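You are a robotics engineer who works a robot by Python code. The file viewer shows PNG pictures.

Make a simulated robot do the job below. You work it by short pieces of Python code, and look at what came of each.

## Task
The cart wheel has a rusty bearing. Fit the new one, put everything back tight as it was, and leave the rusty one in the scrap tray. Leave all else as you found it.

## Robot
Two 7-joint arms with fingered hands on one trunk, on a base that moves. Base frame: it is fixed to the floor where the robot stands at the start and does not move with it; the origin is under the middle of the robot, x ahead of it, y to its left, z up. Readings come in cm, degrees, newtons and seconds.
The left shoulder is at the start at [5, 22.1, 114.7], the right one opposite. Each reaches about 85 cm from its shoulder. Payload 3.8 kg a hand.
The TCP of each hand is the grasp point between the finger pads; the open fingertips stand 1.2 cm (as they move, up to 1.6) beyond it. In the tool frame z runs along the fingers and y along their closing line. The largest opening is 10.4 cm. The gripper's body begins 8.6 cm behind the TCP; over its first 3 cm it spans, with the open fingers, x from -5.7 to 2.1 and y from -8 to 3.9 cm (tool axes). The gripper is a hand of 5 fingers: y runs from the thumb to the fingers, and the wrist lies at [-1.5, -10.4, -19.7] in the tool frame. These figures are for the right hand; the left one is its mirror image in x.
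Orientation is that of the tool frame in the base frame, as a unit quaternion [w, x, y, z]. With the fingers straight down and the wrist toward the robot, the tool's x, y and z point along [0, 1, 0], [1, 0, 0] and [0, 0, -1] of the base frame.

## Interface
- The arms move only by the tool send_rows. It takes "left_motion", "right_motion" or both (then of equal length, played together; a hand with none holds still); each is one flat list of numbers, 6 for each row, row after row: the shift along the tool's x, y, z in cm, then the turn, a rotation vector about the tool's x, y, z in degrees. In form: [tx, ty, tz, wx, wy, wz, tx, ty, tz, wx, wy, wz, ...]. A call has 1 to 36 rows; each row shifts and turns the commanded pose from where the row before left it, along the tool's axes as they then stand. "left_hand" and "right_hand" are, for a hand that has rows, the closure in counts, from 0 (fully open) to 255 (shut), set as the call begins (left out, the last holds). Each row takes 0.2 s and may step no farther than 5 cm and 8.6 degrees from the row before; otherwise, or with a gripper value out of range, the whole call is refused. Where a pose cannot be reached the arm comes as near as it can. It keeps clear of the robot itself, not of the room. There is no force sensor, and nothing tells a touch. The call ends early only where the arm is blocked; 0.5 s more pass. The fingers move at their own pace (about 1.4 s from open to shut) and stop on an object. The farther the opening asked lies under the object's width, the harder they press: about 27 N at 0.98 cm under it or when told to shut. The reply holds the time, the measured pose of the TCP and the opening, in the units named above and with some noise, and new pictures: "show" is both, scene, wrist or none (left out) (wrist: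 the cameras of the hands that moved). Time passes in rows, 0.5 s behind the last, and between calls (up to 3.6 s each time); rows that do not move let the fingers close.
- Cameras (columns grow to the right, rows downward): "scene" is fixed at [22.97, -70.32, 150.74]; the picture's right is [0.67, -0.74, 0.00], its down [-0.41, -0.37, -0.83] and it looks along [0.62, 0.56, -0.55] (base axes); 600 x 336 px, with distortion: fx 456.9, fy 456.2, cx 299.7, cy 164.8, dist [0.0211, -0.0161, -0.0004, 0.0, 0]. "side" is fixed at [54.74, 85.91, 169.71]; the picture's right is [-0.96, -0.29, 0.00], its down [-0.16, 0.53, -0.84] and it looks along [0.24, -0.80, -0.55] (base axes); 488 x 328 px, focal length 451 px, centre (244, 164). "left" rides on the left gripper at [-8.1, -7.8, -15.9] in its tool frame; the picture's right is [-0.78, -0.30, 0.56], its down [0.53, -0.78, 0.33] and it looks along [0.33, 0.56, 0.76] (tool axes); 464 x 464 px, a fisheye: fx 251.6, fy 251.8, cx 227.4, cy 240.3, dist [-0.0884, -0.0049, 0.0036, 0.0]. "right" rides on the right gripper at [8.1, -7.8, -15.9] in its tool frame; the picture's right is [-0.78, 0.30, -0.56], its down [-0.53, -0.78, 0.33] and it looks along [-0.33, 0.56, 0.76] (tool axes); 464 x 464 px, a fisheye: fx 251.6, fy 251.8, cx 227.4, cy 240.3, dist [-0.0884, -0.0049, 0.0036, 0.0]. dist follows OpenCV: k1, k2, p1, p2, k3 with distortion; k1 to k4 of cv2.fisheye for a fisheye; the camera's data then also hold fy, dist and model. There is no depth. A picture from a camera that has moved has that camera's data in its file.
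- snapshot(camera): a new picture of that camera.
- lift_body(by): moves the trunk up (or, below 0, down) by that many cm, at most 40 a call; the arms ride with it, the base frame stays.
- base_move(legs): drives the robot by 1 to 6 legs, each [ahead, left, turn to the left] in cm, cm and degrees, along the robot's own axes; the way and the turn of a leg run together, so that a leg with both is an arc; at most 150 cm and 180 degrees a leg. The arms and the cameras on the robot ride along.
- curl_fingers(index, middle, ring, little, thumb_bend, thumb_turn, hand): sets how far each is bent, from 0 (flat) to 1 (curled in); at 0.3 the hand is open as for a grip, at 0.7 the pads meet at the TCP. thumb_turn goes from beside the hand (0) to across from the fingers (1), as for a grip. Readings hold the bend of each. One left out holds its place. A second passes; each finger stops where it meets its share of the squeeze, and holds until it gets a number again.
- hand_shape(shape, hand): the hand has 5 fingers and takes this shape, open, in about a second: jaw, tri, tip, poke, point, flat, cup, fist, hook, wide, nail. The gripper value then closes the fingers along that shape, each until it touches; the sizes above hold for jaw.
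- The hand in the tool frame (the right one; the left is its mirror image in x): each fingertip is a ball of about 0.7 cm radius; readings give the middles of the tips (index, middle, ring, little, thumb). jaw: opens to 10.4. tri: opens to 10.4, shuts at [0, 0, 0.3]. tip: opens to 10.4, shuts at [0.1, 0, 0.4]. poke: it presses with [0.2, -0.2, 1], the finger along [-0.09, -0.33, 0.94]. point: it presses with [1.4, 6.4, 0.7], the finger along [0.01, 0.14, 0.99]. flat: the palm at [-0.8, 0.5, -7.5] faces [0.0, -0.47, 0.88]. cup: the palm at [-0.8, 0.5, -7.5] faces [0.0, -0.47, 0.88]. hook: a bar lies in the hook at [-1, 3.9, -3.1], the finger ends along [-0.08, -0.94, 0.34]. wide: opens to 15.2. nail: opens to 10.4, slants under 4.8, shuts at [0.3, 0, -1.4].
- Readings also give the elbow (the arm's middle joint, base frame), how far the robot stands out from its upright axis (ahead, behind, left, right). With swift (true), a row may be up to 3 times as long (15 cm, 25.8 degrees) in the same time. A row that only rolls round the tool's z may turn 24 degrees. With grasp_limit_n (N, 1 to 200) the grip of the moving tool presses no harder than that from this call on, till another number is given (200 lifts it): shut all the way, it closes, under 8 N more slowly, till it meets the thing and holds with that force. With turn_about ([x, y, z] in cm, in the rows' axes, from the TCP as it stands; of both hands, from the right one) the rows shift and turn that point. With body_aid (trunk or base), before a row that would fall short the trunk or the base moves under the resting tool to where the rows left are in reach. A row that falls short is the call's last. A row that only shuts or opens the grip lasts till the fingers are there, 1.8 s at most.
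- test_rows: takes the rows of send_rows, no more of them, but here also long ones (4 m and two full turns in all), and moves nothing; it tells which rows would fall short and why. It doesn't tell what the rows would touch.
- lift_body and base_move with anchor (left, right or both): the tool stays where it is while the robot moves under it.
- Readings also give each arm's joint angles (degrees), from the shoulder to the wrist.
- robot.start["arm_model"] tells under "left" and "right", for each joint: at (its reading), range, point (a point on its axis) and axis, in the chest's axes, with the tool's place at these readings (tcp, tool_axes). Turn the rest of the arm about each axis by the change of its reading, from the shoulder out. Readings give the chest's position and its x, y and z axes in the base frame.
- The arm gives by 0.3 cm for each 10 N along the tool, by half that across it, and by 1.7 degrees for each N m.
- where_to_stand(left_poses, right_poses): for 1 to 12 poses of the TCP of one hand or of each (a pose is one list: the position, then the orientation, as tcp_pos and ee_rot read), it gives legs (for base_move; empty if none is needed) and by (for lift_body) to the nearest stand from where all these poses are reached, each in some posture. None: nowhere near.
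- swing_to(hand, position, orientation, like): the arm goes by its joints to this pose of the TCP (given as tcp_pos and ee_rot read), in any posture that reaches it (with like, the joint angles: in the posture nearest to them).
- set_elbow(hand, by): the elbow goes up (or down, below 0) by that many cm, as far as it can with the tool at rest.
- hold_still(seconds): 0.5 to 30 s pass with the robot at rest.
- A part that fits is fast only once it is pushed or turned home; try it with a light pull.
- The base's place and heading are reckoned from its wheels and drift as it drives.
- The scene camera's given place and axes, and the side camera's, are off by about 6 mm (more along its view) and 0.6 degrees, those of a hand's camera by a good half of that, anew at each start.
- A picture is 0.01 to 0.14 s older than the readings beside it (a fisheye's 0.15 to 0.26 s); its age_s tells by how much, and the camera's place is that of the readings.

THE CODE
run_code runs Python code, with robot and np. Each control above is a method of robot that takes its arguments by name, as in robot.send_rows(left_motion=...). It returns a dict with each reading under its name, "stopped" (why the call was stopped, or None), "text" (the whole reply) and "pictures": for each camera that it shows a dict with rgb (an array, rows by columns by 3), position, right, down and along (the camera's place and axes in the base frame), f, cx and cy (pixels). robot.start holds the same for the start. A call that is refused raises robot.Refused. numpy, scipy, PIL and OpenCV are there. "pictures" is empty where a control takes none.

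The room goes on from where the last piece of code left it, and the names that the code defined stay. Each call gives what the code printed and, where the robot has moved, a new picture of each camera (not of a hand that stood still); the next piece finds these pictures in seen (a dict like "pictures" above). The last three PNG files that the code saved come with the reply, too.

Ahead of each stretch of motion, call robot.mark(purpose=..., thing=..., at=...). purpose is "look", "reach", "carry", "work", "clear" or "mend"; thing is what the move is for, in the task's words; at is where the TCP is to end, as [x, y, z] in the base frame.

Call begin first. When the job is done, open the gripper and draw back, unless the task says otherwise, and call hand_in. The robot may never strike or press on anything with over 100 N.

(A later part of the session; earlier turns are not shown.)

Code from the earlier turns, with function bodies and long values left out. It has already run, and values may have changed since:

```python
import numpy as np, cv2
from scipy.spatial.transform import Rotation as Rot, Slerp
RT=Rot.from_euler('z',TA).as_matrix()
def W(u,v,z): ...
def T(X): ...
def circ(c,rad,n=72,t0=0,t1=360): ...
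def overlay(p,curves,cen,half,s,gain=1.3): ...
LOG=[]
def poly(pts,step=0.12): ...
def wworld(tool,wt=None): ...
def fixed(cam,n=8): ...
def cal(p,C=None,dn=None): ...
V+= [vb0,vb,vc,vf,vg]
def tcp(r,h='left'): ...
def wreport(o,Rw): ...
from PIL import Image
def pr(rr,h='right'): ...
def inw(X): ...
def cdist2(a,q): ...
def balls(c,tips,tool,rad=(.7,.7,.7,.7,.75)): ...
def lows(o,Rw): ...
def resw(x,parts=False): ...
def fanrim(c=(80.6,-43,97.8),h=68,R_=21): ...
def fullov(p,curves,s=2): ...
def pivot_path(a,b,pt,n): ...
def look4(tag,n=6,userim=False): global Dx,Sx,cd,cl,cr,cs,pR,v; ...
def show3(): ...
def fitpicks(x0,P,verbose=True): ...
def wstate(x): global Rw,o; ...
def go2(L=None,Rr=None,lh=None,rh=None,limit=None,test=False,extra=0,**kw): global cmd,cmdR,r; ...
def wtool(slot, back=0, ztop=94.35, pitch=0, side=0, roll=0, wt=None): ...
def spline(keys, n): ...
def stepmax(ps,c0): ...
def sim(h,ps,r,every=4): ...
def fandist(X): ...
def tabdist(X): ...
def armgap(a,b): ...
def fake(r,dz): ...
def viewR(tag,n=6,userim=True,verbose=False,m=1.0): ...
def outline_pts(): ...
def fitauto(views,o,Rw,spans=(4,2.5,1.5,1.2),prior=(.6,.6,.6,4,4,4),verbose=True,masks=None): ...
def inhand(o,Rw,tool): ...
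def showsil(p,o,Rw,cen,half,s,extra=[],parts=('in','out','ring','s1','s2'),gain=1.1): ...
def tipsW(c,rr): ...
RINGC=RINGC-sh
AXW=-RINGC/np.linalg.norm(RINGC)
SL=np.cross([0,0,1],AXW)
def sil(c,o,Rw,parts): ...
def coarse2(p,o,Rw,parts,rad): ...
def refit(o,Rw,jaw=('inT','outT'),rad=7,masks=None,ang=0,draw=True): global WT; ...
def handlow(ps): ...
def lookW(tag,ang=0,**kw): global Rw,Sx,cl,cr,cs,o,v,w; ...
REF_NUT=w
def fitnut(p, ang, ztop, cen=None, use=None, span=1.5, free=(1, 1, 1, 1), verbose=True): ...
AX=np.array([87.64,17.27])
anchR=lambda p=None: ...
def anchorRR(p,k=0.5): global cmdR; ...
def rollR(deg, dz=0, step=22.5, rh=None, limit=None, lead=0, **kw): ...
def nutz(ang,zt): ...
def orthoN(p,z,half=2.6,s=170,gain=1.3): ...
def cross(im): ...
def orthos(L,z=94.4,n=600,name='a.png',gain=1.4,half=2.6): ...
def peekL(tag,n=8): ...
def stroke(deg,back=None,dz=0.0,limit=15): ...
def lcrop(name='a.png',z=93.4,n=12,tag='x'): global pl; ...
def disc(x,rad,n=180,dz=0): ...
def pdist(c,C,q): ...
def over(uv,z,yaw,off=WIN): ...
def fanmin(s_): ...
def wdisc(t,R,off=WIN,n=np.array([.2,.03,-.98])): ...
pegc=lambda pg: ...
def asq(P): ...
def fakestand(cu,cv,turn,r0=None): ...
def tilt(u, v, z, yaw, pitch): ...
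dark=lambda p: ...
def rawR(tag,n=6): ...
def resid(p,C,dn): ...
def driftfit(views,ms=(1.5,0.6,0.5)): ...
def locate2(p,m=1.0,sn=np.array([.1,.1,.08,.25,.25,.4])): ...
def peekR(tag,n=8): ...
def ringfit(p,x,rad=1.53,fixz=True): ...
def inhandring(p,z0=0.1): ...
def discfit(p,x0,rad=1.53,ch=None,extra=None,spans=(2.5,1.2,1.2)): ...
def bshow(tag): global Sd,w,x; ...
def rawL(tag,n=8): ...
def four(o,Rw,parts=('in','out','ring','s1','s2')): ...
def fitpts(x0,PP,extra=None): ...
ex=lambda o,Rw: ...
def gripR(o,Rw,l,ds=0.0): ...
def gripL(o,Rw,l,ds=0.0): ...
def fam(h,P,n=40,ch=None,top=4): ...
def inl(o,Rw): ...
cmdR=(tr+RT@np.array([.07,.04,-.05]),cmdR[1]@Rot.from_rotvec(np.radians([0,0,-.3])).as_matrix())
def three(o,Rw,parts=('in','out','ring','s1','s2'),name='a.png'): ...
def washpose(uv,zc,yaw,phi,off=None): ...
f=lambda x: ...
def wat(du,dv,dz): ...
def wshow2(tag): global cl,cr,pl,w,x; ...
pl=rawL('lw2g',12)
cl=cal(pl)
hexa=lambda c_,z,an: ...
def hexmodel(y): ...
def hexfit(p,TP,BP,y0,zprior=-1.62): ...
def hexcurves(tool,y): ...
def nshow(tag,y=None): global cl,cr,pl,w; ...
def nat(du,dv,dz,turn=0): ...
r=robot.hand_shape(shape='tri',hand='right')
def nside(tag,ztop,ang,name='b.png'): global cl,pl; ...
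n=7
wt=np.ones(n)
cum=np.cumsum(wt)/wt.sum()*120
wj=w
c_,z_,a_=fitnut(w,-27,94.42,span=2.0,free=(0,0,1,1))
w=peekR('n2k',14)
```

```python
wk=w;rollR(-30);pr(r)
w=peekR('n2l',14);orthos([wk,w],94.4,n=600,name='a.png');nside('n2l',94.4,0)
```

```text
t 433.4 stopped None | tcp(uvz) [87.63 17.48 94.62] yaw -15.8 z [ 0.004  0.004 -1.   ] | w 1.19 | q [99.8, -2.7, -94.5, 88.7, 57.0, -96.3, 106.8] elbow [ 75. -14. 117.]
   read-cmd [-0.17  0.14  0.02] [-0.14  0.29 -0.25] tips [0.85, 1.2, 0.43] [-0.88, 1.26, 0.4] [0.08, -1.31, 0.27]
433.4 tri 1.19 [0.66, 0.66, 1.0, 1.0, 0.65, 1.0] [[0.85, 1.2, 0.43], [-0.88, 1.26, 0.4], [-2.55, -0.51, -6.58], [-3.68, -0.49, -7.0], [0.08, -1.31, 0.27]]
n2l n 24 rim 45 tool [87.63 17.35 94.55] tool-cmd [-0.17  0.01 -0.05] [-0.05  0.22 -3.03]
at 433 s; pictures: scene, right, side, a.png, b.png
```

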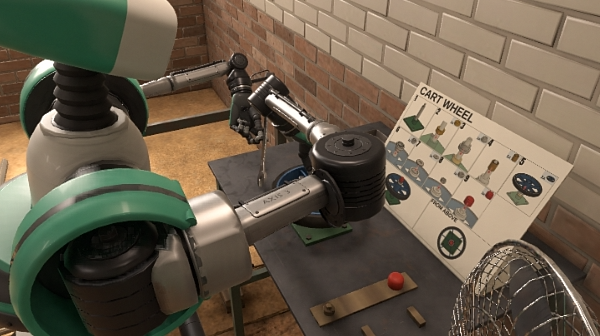

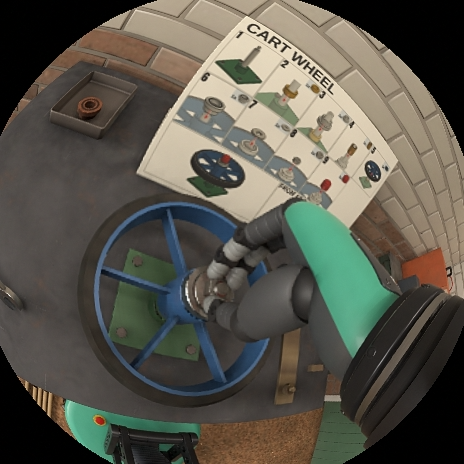

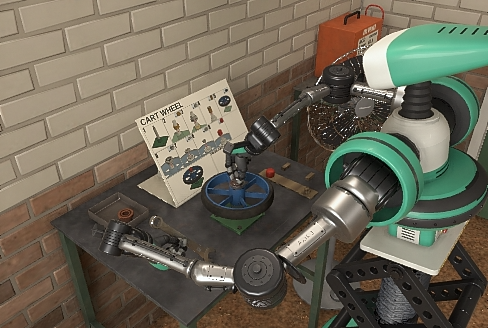

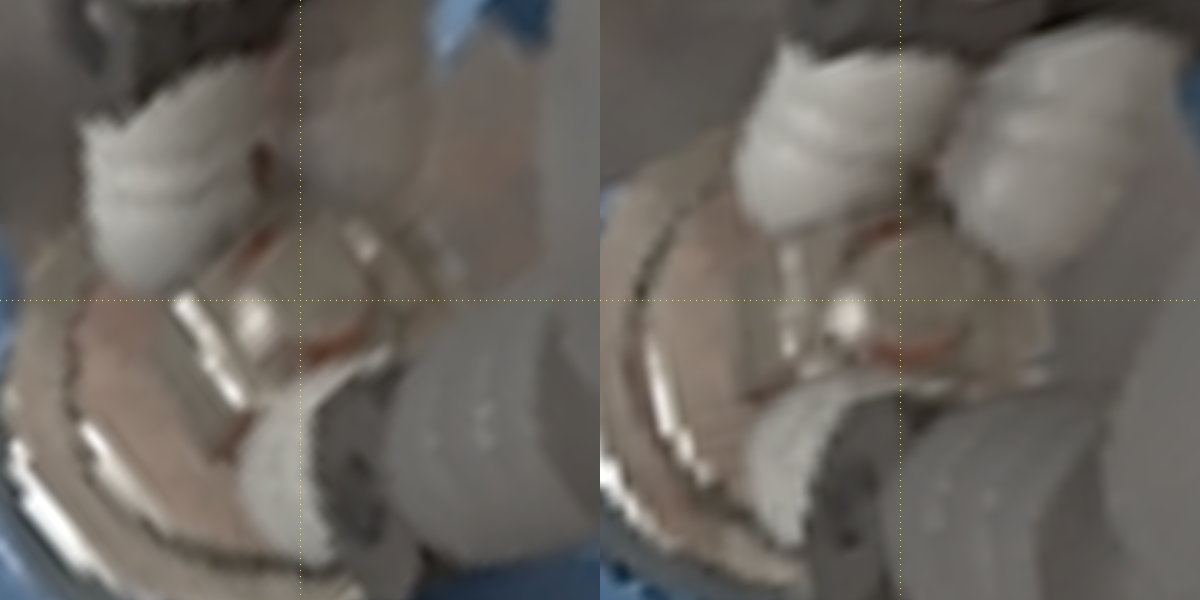

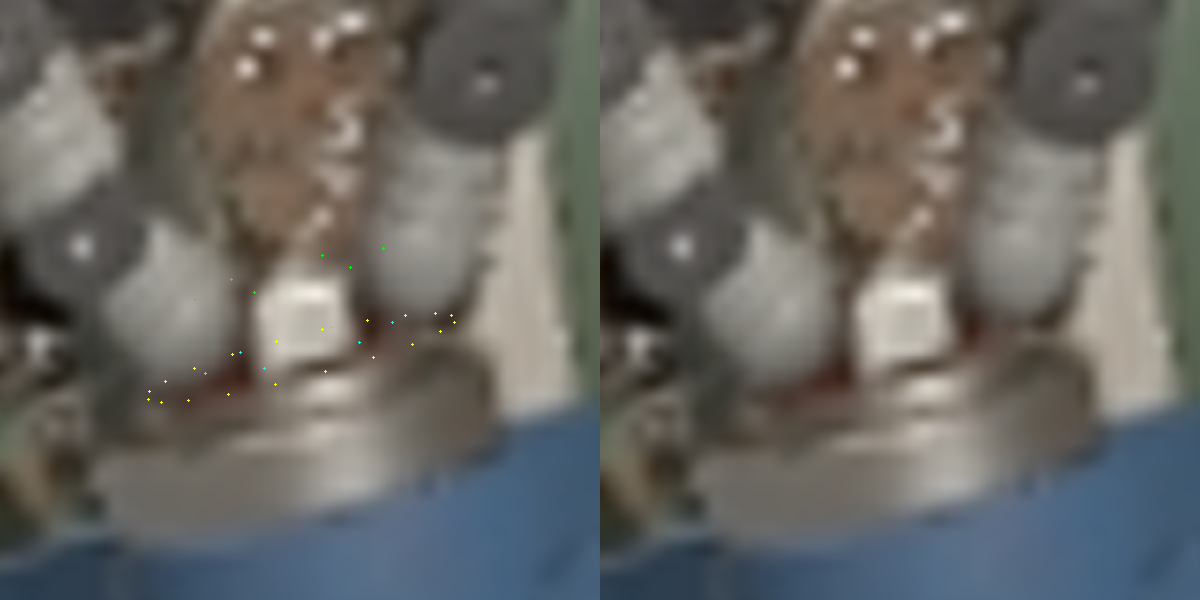

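```python
wk=w;rollR(-30);pr(r)
w=peekR('n2m',14);orthos([wk,w],94.38,n=600,name='a.png');nside('n2m',94.36,-30)
```

```text
t 434.3 stopped None | tcp(uvz) [87.77 17.56 94.63] yaw -45.8 z [ 0.004  0.    -1.   ] | w 1.17 | q [96.5, -13.8, -91.8, 71.2, 60.1, -111.7, 125.7] elbow [ 73.  -9. 115.]
   read-cmd [-0.03  0.22  0.03] [-0.15  0.18 -0.23] tips [0.85, 1.12, 0.37] [-0.88, 1.26, 0.4] [0.04, -1.52, 0.32]
434.3 tri 1.17 [0.67, 0.66, 1.0, 1.0, 0.65, 1.0] [[0.85, 1.12, 0.37], [-0.88, 1.26, 0.4], [-2.55, -0.51, -6.58], [-3.68, -0.49, -7.0], [0.04, -1.52, 0.32]]
n2m n 20 rim 34 tool [87.73 17.38 94.53] tool-cmd [-0.07  0.04 -0.07] [-0.16  0.03 -1.64]
at 434 s; pictures: scene, right, side, a.png, b.png
```

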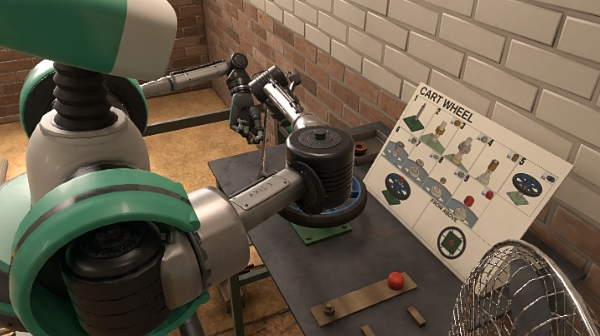

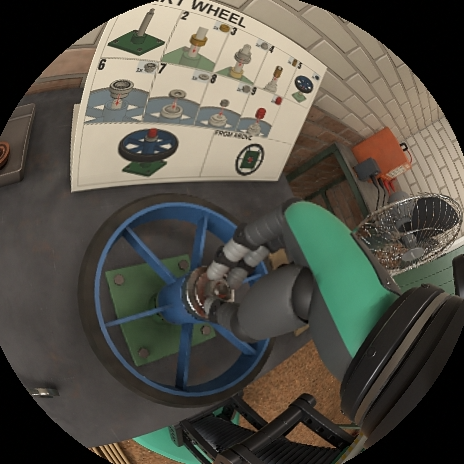

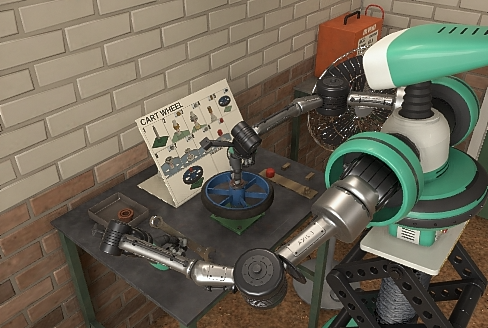

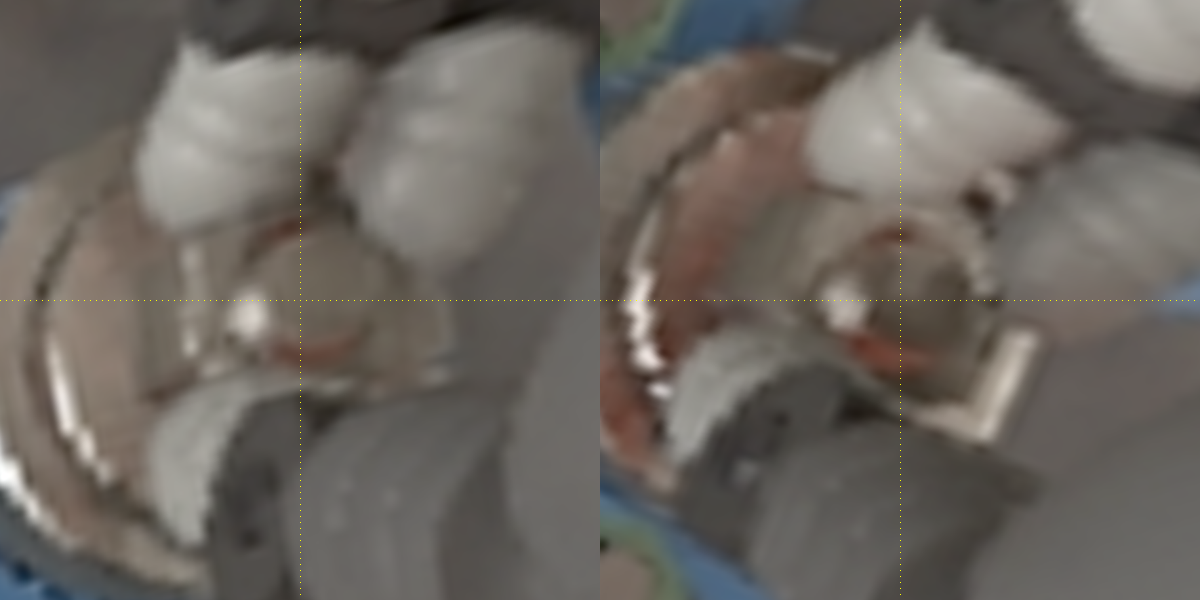

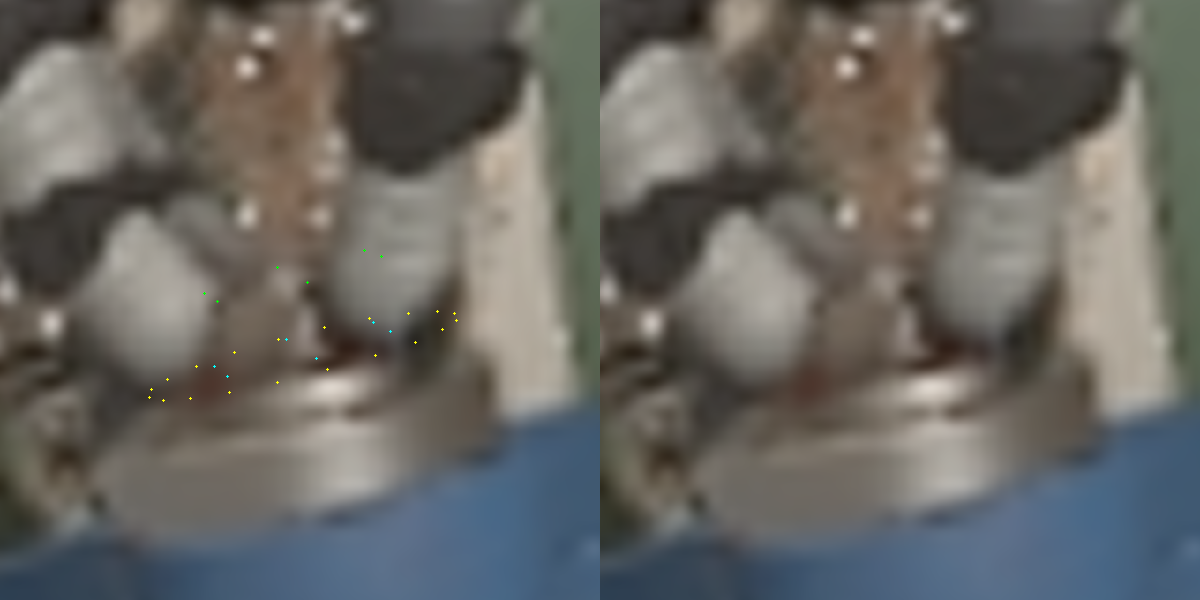

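```python
n=5;wt=np.ones(n);wt[0]=wt[-1]=.5;cum=np.cumsum(wt)/wt.sum()*90
go2(None,[cmdR]+[(cmdR[0],cmdR[1]@Rot.from_euler('z',-a_,degrees=True).as_matrix()) for a_ in cum],rh=172)
wk=peekR('n2n',14);c_,z_,a_=fitnut(wk,-25,94.36,span=1.5,free=(0,0,1,1))
rollR(-45,rh=255,lead=3,limit=15);pr(r)
w=peekR('n2o',14);orthos([wk,w],94.38,n=600,name='a.png');nside('n2o',94.36,-10)
```

```text
t 436.8 stopped None | tcp(uvz) [87.5  17.47 94.51] yaw 44.6 z [ 0.011 -0.003 -1.   ] | w 3.5 | q [99.2, 15.4, -93.8, 99.7, 63.7, -59.4, 48.4] elbow [ 75. -23. 116.]
   read-cmd [-0.3   0.13 -0.09] [-0.36 -0.57 -0.57] tips [0.91, 2.39, 0.4] [-0.96, 2.37, 0.31] [0.01, -2.42, 0.33]
n2n n 11 rim 42 tool [87.56 17.19 94.67] tool-cmd [-0.24 -0.15  0.07] [-0.21 -0.38  0.73]
nut [87.64 17.27] top 94.36 angle -29.4 res 0.19
t 439.7 stopped None | tcp(uvz) [87.55 17.4  94.58] yaw -0.9 z [ 0.005  0.004 -1.   ] | w 1.3 | q [99.4, 2.7, -94.3, 94.7, 54.4, -88.1, 95.1] elbow [ 75. -17. 117.]
   read-cmd [-0.25  0.06 -0.02] [-0.27  0.21 -0.14] tips [0.86, 1.37, 0.42] [-0.96, 1.22, 0.29] [-0.17, -1.4, 0.23]
439.7 tri 1.3 [0.65, 0.67, 1.0, 1.0, 0.65, 1.0] [[0.86, 1.37, 0.42], [-0.96, 1.22, 0.29], [-2.47, -0.49, -6.6], [-3.64, -0.61, -7.08], [-0.17, -1.4, 0.23]]
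n2o n 25 rim 45 tool [87.57 17.24 94.52] tool-cmd [-0.23 -0.1  -0.08] [ 0.    0.09 -0.98]
at 440 s; pictures: scene, right, side, a.png, b.png
```

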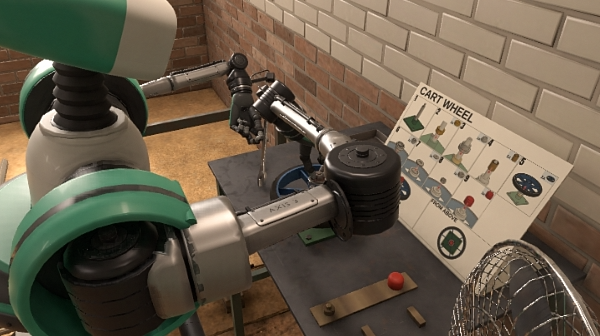

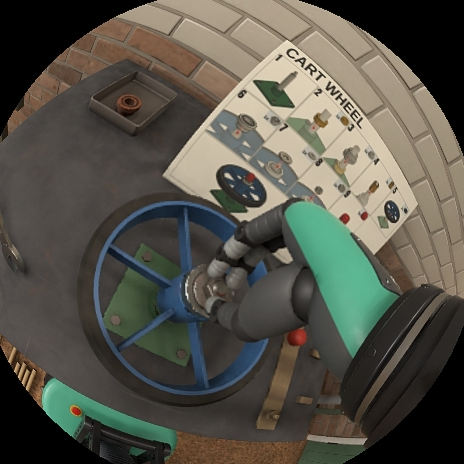

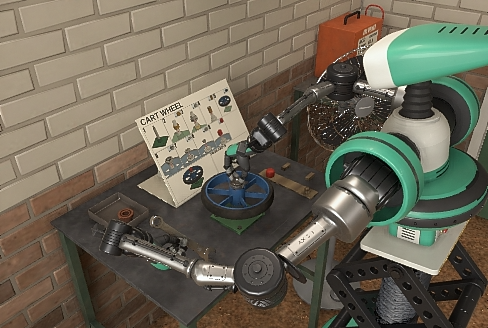

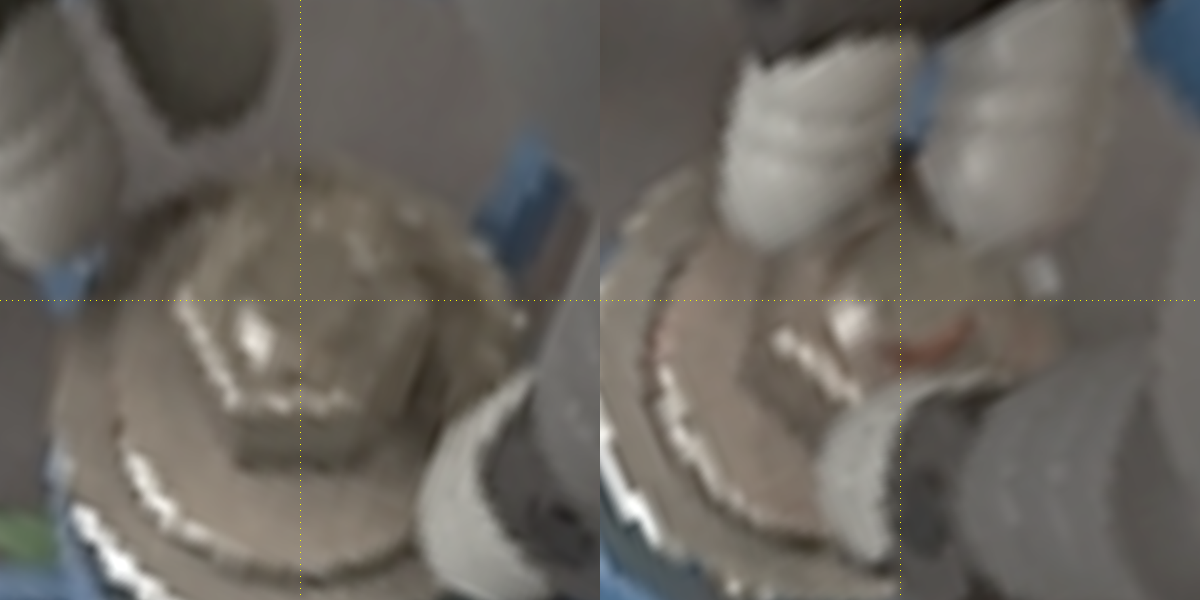

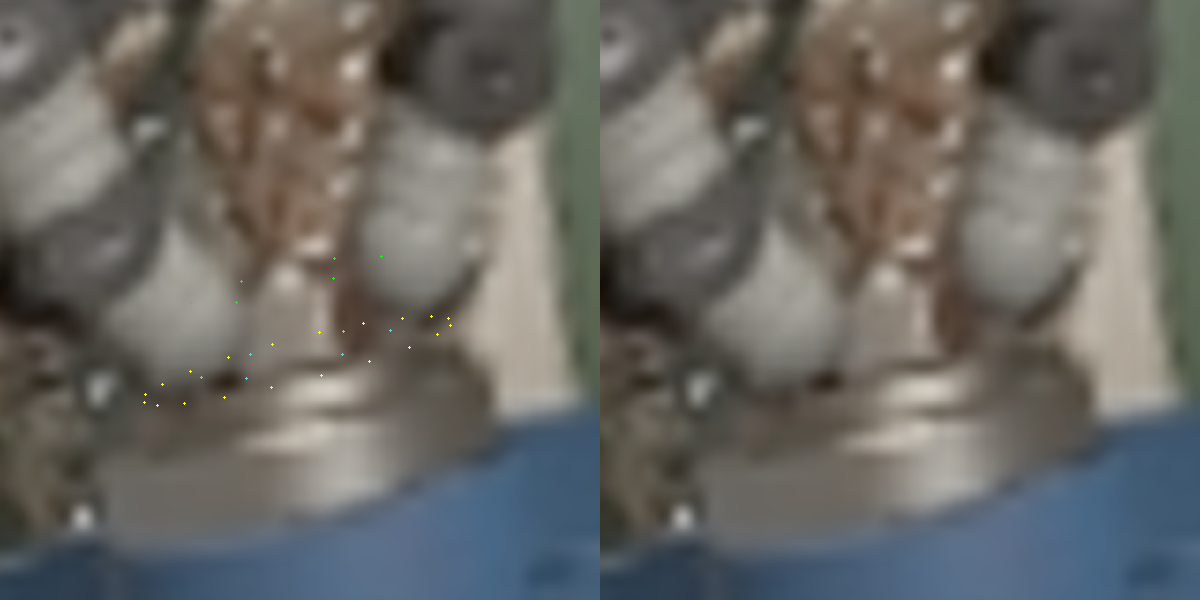

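```python
wk=w;rollR(-45);pr(r)
w=peekR('n2p',14);orthos([wk,w],94.36,n=600,name='a.png');nside('n2p',94.36,5)
```

```text
t 440.8 stopped None | tcp(uvz) [87.57 17.54 94.55] yaw -46.0 z [ 0.003 -0.005 -1.   ] | w 1.3 | q [97.6, -13.9, -92.5, 71.5, 61.7, -111.6, 126.4] elbow [ 73.  -9. 116.]
   read-cmd [-0.23  0.2  -0.05] [-0.33 -0.09 -0.  ] tips [0.9, 1.29, 0.36] [-0.96, 1.22, 0.29] [-0.17, -1.4, 0.23]
440.8 tri 1.3 [0.66, 0.67, 1.0, 1.0, 0.65, 1.0] [[0.9, 1.29, 0.36], [-0.96, 1.22, 0.29], [-2.47, -0.49, -6.6], [-3.67, -0.56, -7.07], [-0.17, -1.4, 0.23]]
n2p n 19 rim 36 tool [87.55 17.35 94.51] tool-cmd [-0.25  0.01 -0.09] [-0.28 -0.13 -1.11]
at 441 s; pictures: scene, right, side, a.png, b.png
```

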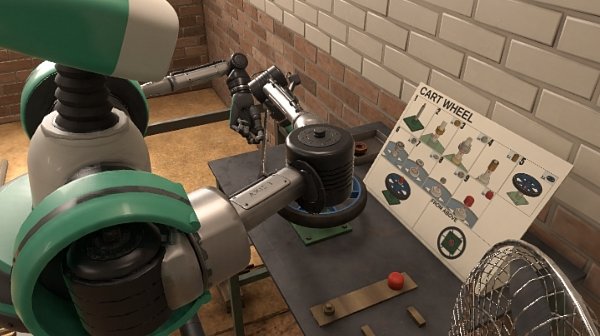

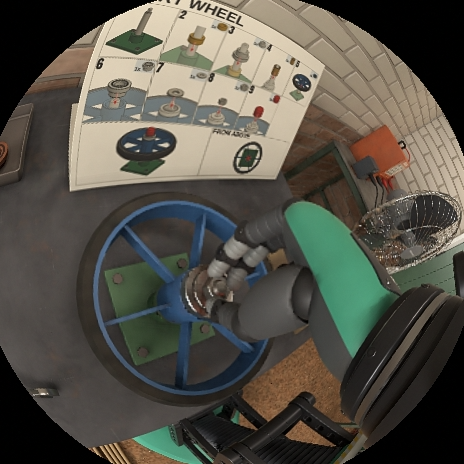

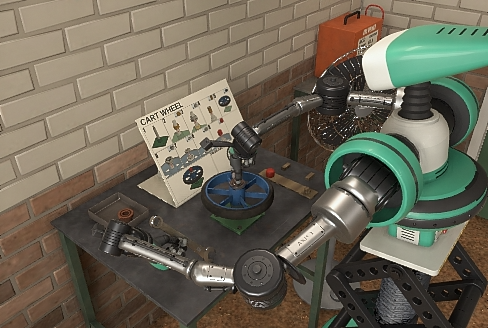

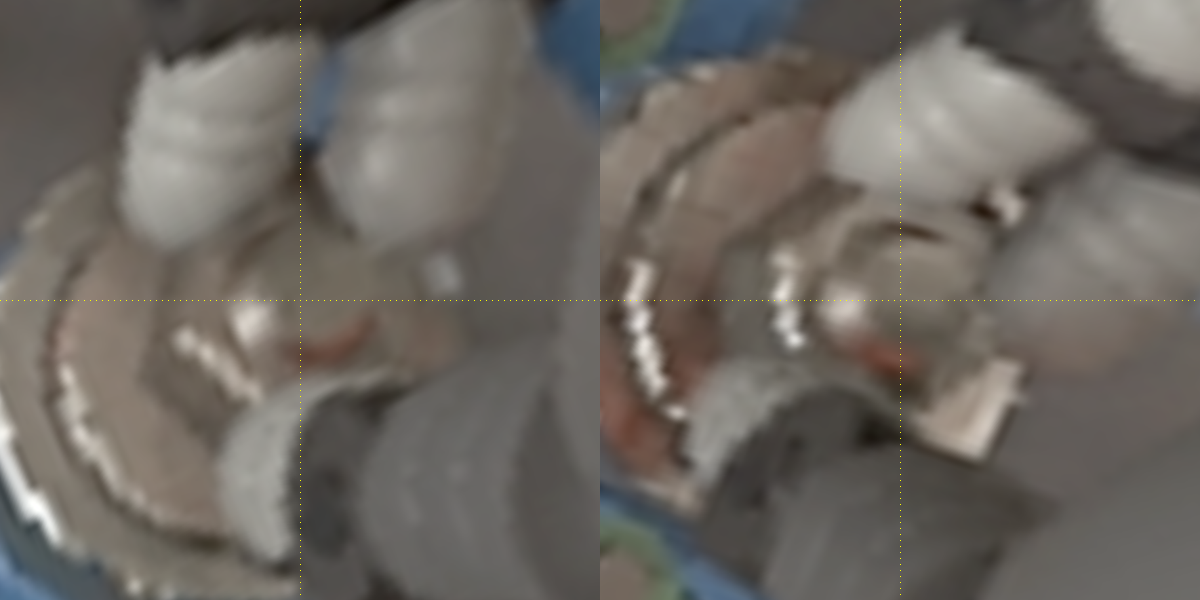

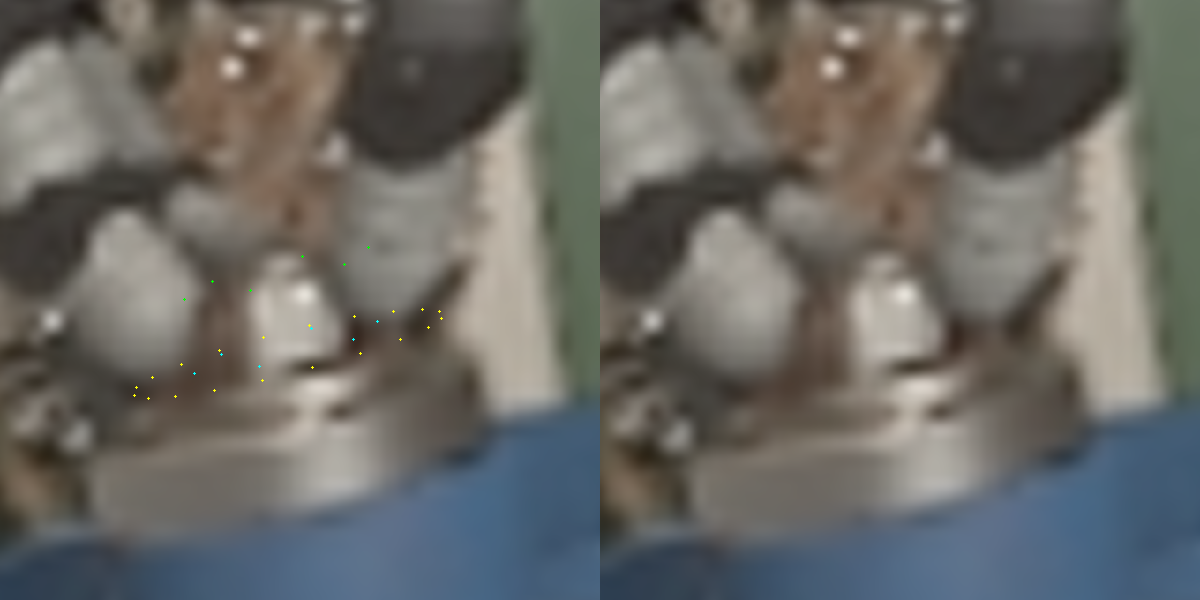

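```python
n=7;wt=np.ones(n);wt[0]=wt[-1]=.5;cum=np.cumsum(wt)/wt.sum()*135
go2(None,[cmdR]+[(cmdR[0],cmdR[1]@Rot.from_euler('z',-a_,degrees=True).as_matrix()) for a_ in cum],rh=172)
wk=peekR('n2q',16);c_,z_,a_=fitnut(wk,5,94.33,span=1.5,free=(0,0,1,1))
REFN=REF_NUT if isinstance(REF_NUT,dict) else REF_NUT[0]
def nutov(p,ang,z):
    return overlay(p,[poly(np.vstack([hexa(AX,zz,ang),hexa(AX,zz,ang)[:1]]))[::2] for zz in(z,93.42)]+[circ(W(*AX,94.62),.52,20),circ(W(*AX,93.42),1.78,50)],W(*AX,94),26,12)
Image.fromarray(np.hstack([nutov(wk,a_,94.36),nutov(REFN,1,94.36)])).save('a.png');Image.fromarray(np.hstack([overlay(q_,[],W(*AX,94),26,12) for q_ in(wk,REFN)])).save('b.png')
```

```text
t 443.9 stopped None | tcp(uvz) [87.59 17.42 94.7 ] yaw 89.4 z [ 0.003  0.002 -1.   ] | w 3.48 | q [92.9, 14.6, -86.7, 84.6, 99.0, -56.8, -23.2] elbow [ 75. -23. 114.]
   read-cmd [-0.21  0.08  0.1 ] [-0.15 -0.18 -0.37] tips [0.88, 2.35, 0.41] [-0.83, 2.4, 0.28] [0.05, -2.55, 0.34]
n2q n 4 rim 38 tool [87.6  17.21 94.52] tool-cmd [-0.2  -0.13 -0.08] [-0.32 -0.26  0.93]
nut [87.64 17.27] top 94.21 angle 5.2 res 0.35
at 444 s; pictures: scene, right, side, a.png, b.png
```

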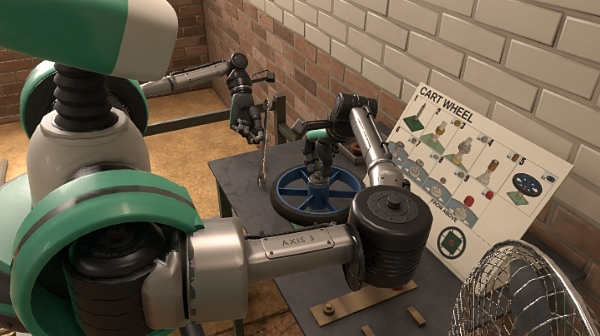

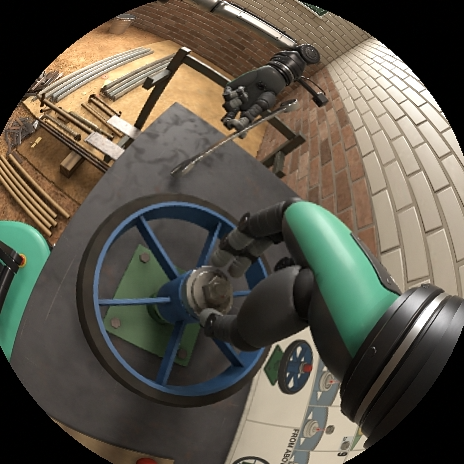

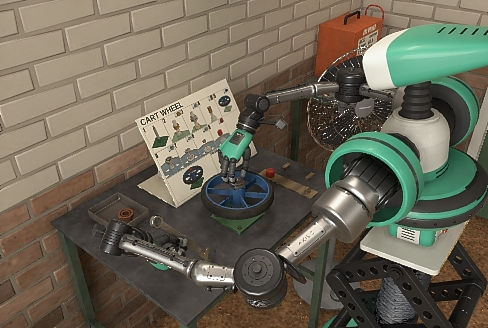

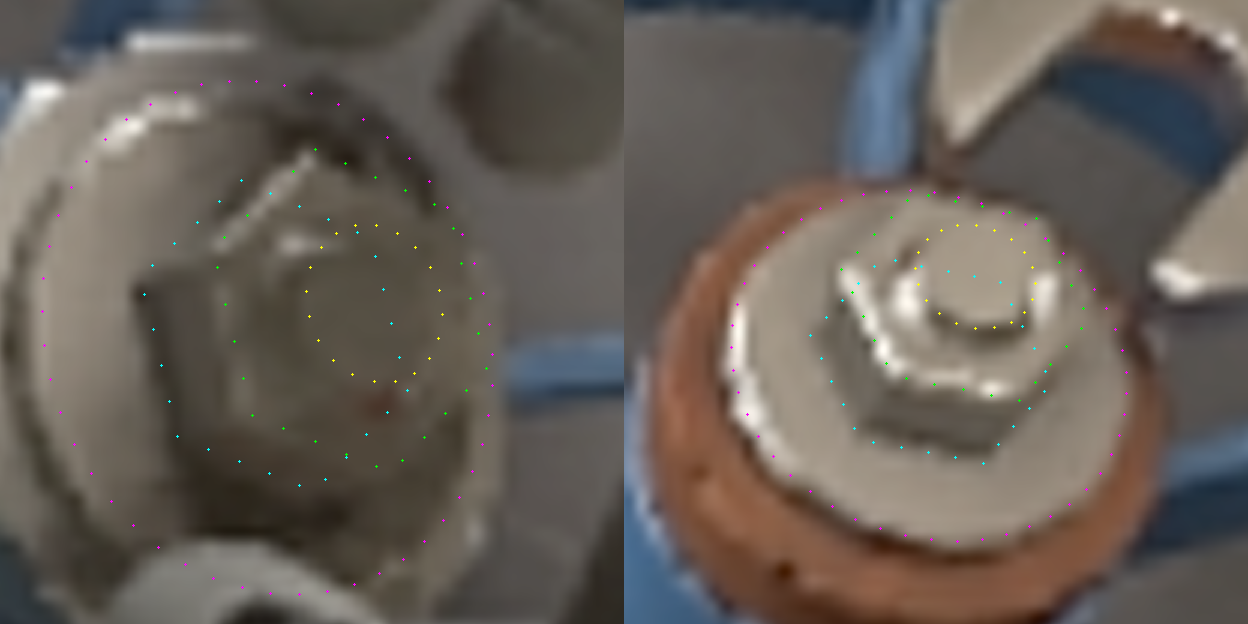

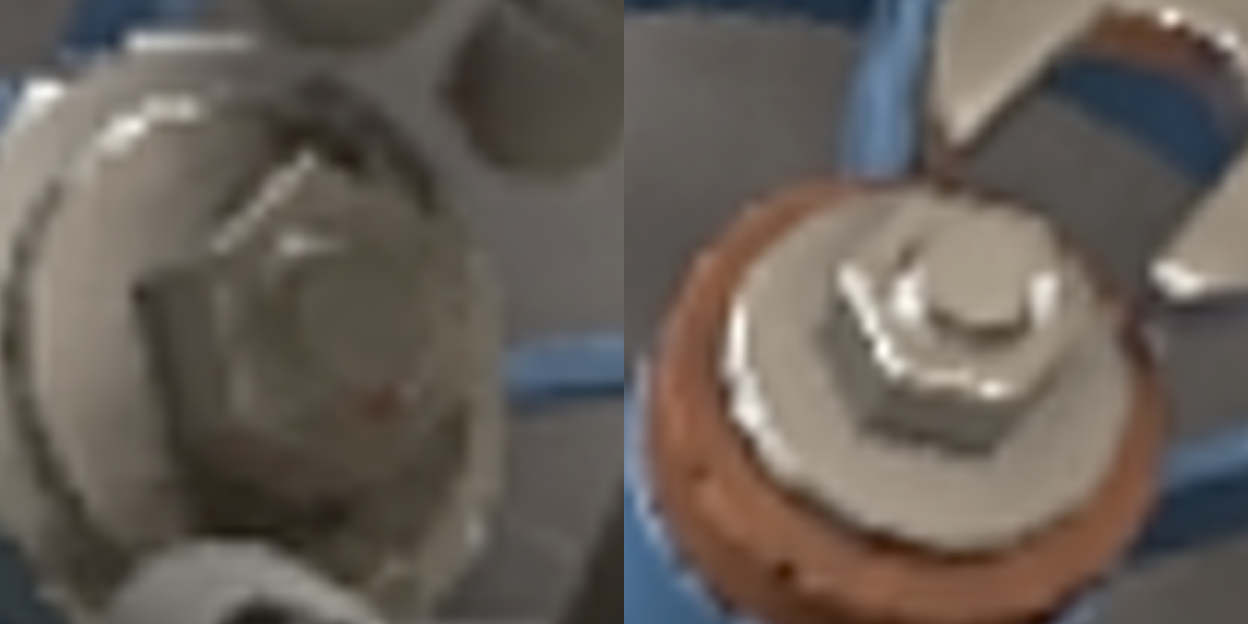

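```python
rollR(-45,rh=255,lead=3,limit=15);pr(r)
w=peekR('n2r',14);orthos([wk,w],94.34,n=600,name='a.png');nside('n2r',94.34,20)
```

```text
t 446.2 stopped None | tcp(uvz) [87.58 17.41 94.75] yaw 44.3 z [ 0.009  0.006 -1.   ] | w 1.14 | q [95.4, 15.7, -90.5, 99.7, 61.6, -61.4, 46.9] elbow [ 75. -24. 115.]
   read-cmd [-0.22  0.07  0.15] [-0.61 -0.12 -0.32] tips [0.87, 1.08, 0.43] [-0.93, 1.21, 0.37] [-0.42, -1.29, 0.23]
446.2 tri 1.14 [0.66, 0.67, 1.0, 1.0, 0.65, 1.0] [[0.87, 1.08, 0.43], [-0.93, 1.21, 0.37], [-2.44, -0.64, -6.35], [-3.6, -0.61, -7.02], [-0.42, -1.29, 0.23]]
n2r n 12 rim 42 tool [87.6  17.2  94.66] tool-cmd [-0.2  -0.14  0.06] [-0.54  0.18 -1.11]
at 446 s; pictures: scene, right, side, a.png, b.png
```

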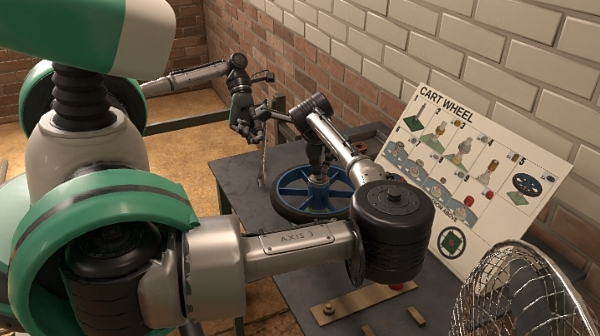

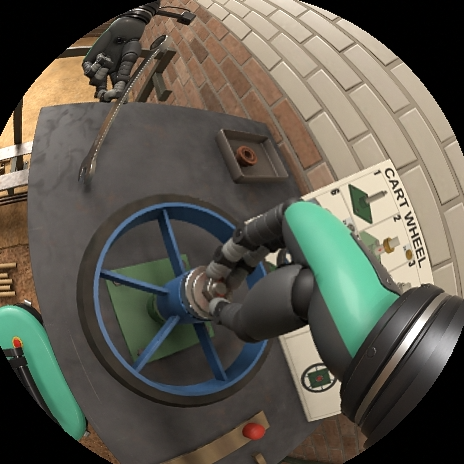

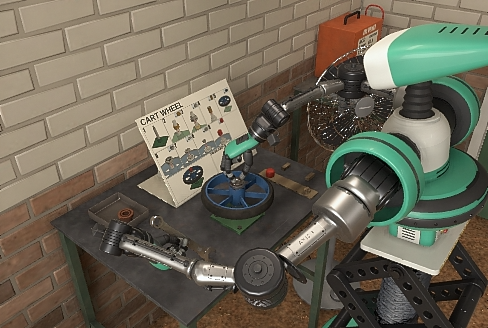

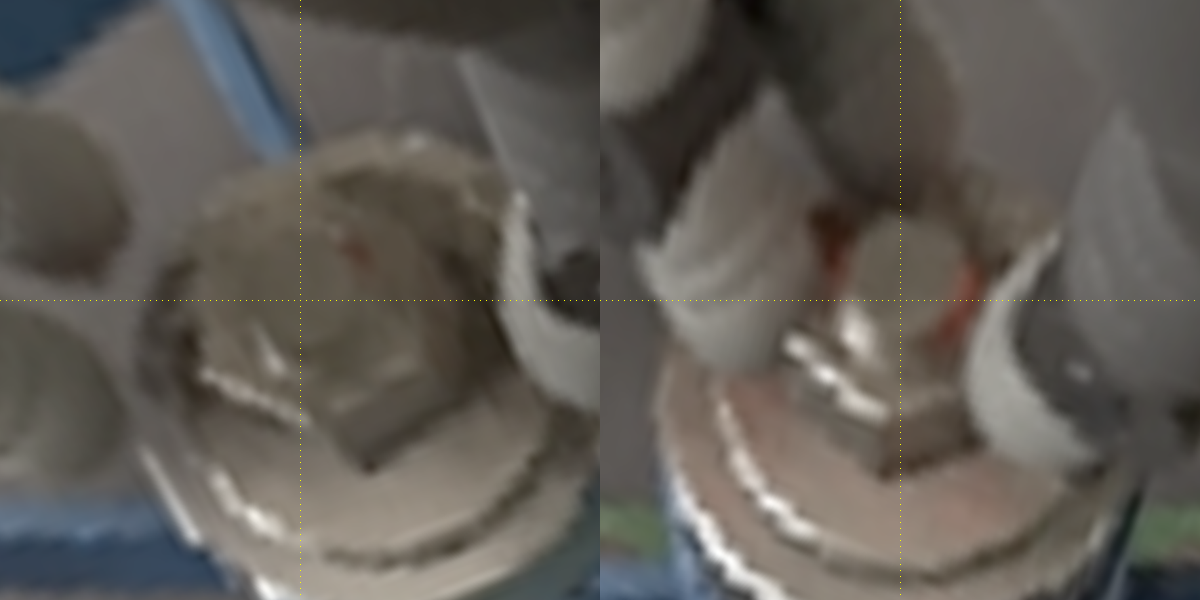

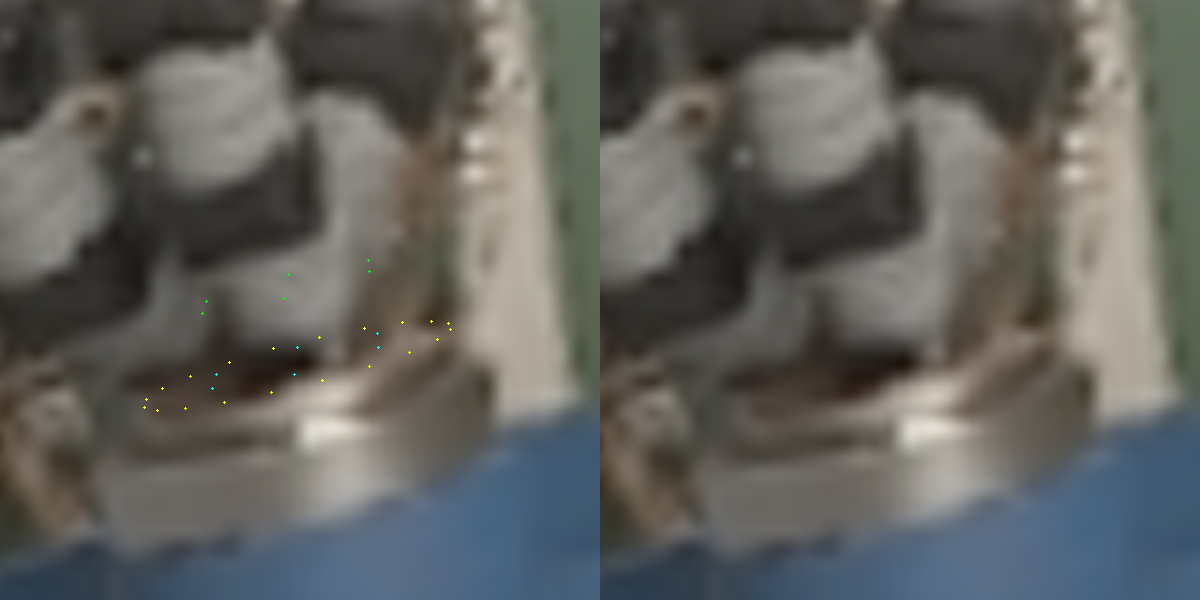

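```python
for c_,rr_ in LOG:
    if 150<rr_['time_s']<200:
        t_,R_=tcp(rr_,'left');print(rr_['time_s'],T(c_[0]).round(1),'d',(c_[1].T@(t_-c_[0])).round(2),'rot',np.degrees(Rot.from_matrix(c_[1].T@R_).as_rotvec()).round(2),rr_['left_fingertips'][0],rr_['left_fingertips'][1],rr_['left_fingertips'][4])
for i in range(54,63):
    q=V[i]
    if q['kind']=='left':
        t_,R_=cal(q)['tool'];c_=q['cmd'];print(q['tag'],q['r']['time_s'],(c_[1].T@(t_-c_[0])).round(2),np.degrees(Rot.from_matrix(c_[1].T@R_).as_rotvec()).round(2))
orthos([V[56],V[58],V[60]],94.36,n=440,name='a.png',half=3.2)
```

```text
152.8 [ 86.5 -14.7  82.8] d [0.05 0.11 0.05] rot [0.05 0.   0.08] [-0.92, 0.44, 0.41] [0.96, 0.41, 0.28] [-0.04, -0.18, 0.1]
154.5 [ 86.5 -14.7  82.8] d [0.06 0.13 0.01] rot [-0.06  0.03  0.07] [-0.81, 1.31, 0.38] [0.83, 1.81, 0.4] [-0.03, -1.44, 0.27]
155.0 [ 86.5 -14.7  82.8] d [ 0.05  0.13 -0.  ] rot [-0.06  0.03  0.07] [-0.81, 1.31, 0.38] [0.79, 1.5, 0.41] [0.01, -1.55, 0.3]
157.1 [ 86.9 -13.7  82.3] d [-0.06 -0.12  0.09] rot [-0.09 -0.14 -0.33] [-0.81, 1.31, 0.38] [0.91, 1.51, 0.42] [0.01, -1.55, 0.3]
158.0 [ 86.9 -13.7  82.3] d [ 0.05 -0.24 -0.14] rot [ 0.23 -0.05 -0.45] [-1.1, 0.62, 0.31] [0.85, 1.18, 0.3] [0.02, -0.73, 0.19]
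159.6 [ 86.9 -13.7  83.8] d [-0.13 -0.15  0.06] rot [ 0.18 -0.13 -0.28] [-0.89, 0.56, 0.41] [0.98, 0.98, 0.27] [0.02, -0.73, 0.19]
161.0 [87.5 -8.5 87. ] d [0.06 0.23 0.11] rot [-0.18 -0.14  0.13] [-1.02, 0.57, 0.45] [0.99, 0.98, 0.27] [-0.03, -0.76, 0.18]
163.1 [87.5 -8.5 87. ] d [  0.07  -2.72 -12.65] rot [0.04 0.14 0.1 ] [-0.9, 0.55, 0.38] [0.99, 0.98, 0.27] [0.15, -0.65, 0.07]
167.8 [ 96.5   9.5 100.5] d [ 0.13 -0.03  0.06] rot [0.11 0.05 0.06] [-0.9, 0.67, 0.28] [0.99, 0.98, 0.27] [0.03, -0.66, 0.23]
169.1 [ 96.5   9.5 100.5] d [0.13 0.   0.04] rot [-0.05 -0.   -0.09] [-0.73, 0.64, 0.33] [0.99, 0.98, 0.27] [0.07, -0.66, 0.09]
171.6 [ 96.5   9.5 100.5] d [ 0.06 -0.1  -0.09] rot [-0.3  -0.27 -0.09] [-0.73, 0.64, 0.33] [0.99, 0.98, 0.27] [0.2, -0.69, 0.1]
174.4 [101.4  15.1  96.5] d [0.02 0.14 0.02] rot [-0.05  0.24 -0.22] [-0.73, 0.64, 0.33] [0.99, 0.98, 0.27] [0.2, -0.69, 0.1]
175.5 [100.9  15.1  94.7] d [-0.12 -0.08 -0.13] rot [-0.11  0.1   0.17] [-0.73, 0.64, 0.33] [0.99, 0.98, 0.27] [0.2, -0.69, 0.1]
176.9 [98.3 15.1 94.5] d [-0.16 -0.21 -0.05] rot [-0.18 -0.02 -0.03] [-0.73, 0.64, 0.33] [0.99, 0.98, 0.27] [0.13, -0.77, 0.12]
178.4 [98.6 17.  94.6] d [-0.11 -0.06 -0.  ] rot [ 0.04 -0.32 -0.12] [-0.73, 0.64, 0.33] [0.92, 0.92, 0.34] [0.1, -0.71, 0.15]
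180.6 [95.8 24.5 94.6] d [-0.19 -0.07 -0.13] rot [-0.21 -0.25  0.01] [-0.73, 0.64, 0.33] [1.03, 1.05, 0.29] [0.1, -0.71, 0.15]
184.3 [82.  43.  97.5] d [0.15 0.06 0.03] rot [ 0.03 -0.02 -0.4 ] [-0.73, 0.64, 0.33] [0.99, 1.07, 0.33] [0.22, -0.75, 0.17]
185.3 [82.  43.  97.5] d [0.15 0.05 0.03] rot [ 0.08 -0.04 -0.22] [-0.73, 0.64, 0.33] [0.99, 1.07, 0.33] [0.22, -0.75, 0.17]
187.0 [82.  43.  97.5] d [0.16 0.04 0.04] rot [ 0.03 -0.02 -0.4 ] [-0.73, 0.64, 0.33] [0.99, 1.07, 0.33] [0.22, -0.75, 0.17]
189.5 [82.  43.  97.5] d [ 0.07  0.04 -0.11] rot [ 0.01  0.14 -0.38] [-1.12, 0.59, 0.41] [1.07, 1.22, 0.46] [0.06, -0.65, 0.17]
193.4 [82.  43.  97.5] d [ 0.21 -0.02  0.  ] rot [ 0.02 -0.1  -0.33] [-0.97, 0.57, 0.34] [1.09, 0.97, 0.32] [0.25, -0.69, 0.19]
194.2 [82.  43.  97.5] d [ 0.21 -0.02  0.  ] rot [ 0.04 -0.17 -0.41] [-0.97, 0.57, 0.34] [1.16, 1.03, 0.37] [0.25, -0.69, 0.19]
195.7 [82.  43.  97.5] d [ 0.2  -0.01 -0.01] rot [ 0.04 -0.17 -0.41] [-0.97, 0.57, 0.34] [1.02, 1.0, 0.33] [0.25, -0.69, 0.19]
197.0 [82.  43.  97.5] d [ 0.22 -0.02  0.01] rot [ 0.04 -0.17 -0.41] [-0.97, 0.57, 0.34] [1.02, 1.0, 0.33] [0.25, -0.69, 0.19]
199.1 [82.  43.  97.5] d [ 0.14  0.03 -0.09] rot [ 0.03 -0.02 -0.4 ] [-0.8, 0.6, 0.38] [1.02, 1.0, 0.33] [0.1, -0.71, 0.19]
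lpre 175.5 [-0.12 -0.09 -0.04] [-0.1  -0.1   0.29]
lin 176.9 [-0.18 -0.04 -0.07] [ 0.01 -0.19  0.04]
lt10 178.4 [-0.11 -0.04  0.03] [ 0.39 -0.18  0.1 ]
lt53 180.6 [-0.12 -0.06 -0.02] [-0.15  0.12 -0.13]
at 446 s; pictures: a.png
```

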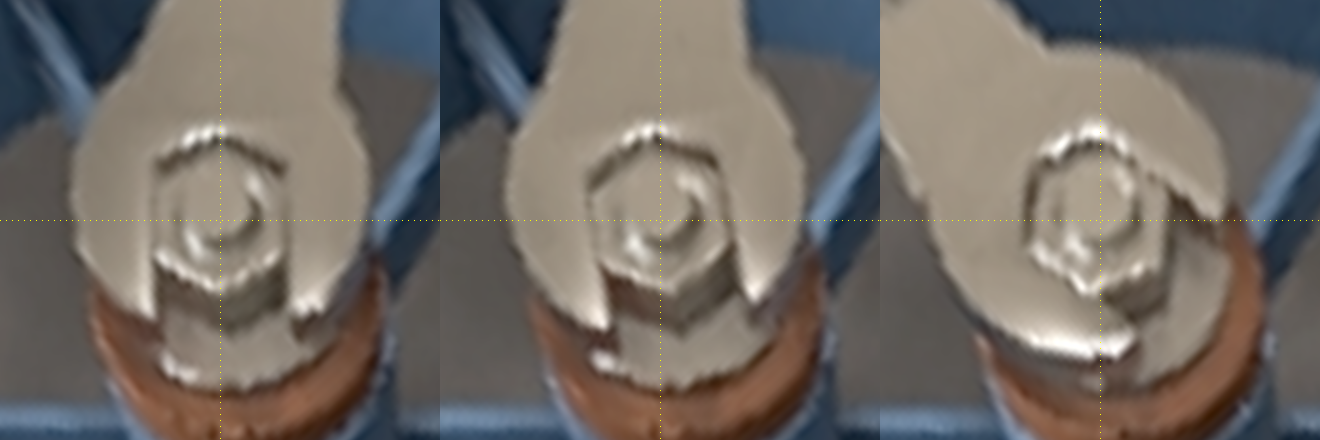

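```python
S=fixed('scene',12);Sd=fixed('side',12);cs=cal(S);cd=cal(Sd);cr=cal(w)
o,Rw=wworld(cl['tool']);wreport(o,Rw)
o,Rw=fitauto([(w,('out','s2','s1','ring'),.4),(pl,('ring',),.7),(S,('s1','s2','out','ring'),.6),(Sd,('ring','s1','s2'),.6)],o,Rw,spans=(3,2,1.5,1.2),prior=(.2,.2,.2,2,2,3));wreport(o,Rw)
four(o,Rw);Image.fromarray(showsil(w,o,Rw,o+Rw@RINGC/2,90,5)).save('c.png');WT=inhand(o,Rw,cl['tool']);inl(o,Rw);print(lows(o,Rw))
print('a',(RT.T@Rw@AXW).round(2),'s',(RT.T@Rw@SL).round(2),'n',(RT.T@Rw[:,2]).round(2))
```

```text
seat [81.14 36.34 82.62] ring [87.74 47.97 97.74] heading -119.6 pitch -48.5 roll(left up) 34.8 slot -111.1
res [{np.str_('ring'): 0.47, np.str_('s2'): 0.44, np.str_('s1'): 0.81, np.str_('out'): 0.13}, {np.str_('ring'): 0.46}, {np.str_('ring'): 0.29, np.str_('s2'): 0.34, np.str_('s1'): 0.82, np.str_('out'): 0.45}, {np.str_('s2'): 0.2, np.str_('s1'): 0.17, np.str_('ring'): 0.27}]
seat [81.01 36.81 82.33] ring [87.79 47.74 97.88] heading -121.8 pitch -50.4 roll(left up) 32.0 slot -112.2
in hand: grip l 11.77 at [0.   2.27 2.34] axis [0.197 0.748 0.634] n [ 0.98  -0.124 -0.158]
  tip 0 l 9.18 s -0.40 n -0.64  tip 1 l 9.23 s -0.37 n 1.62  tip 4 l 8.96 s -0.61 n 0.76
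(array([81.10843842, 37.2732074 , 80.2428585 ]), array([88.14936653, 47.71815943, 96.14072601]))
a [-0.34 -0.54 -0.77] s [ 0.13 -0.84  0.53] n [-0.93  0.07  0.35]
at 446 s; pictures: a.png, b.png, c.png
```

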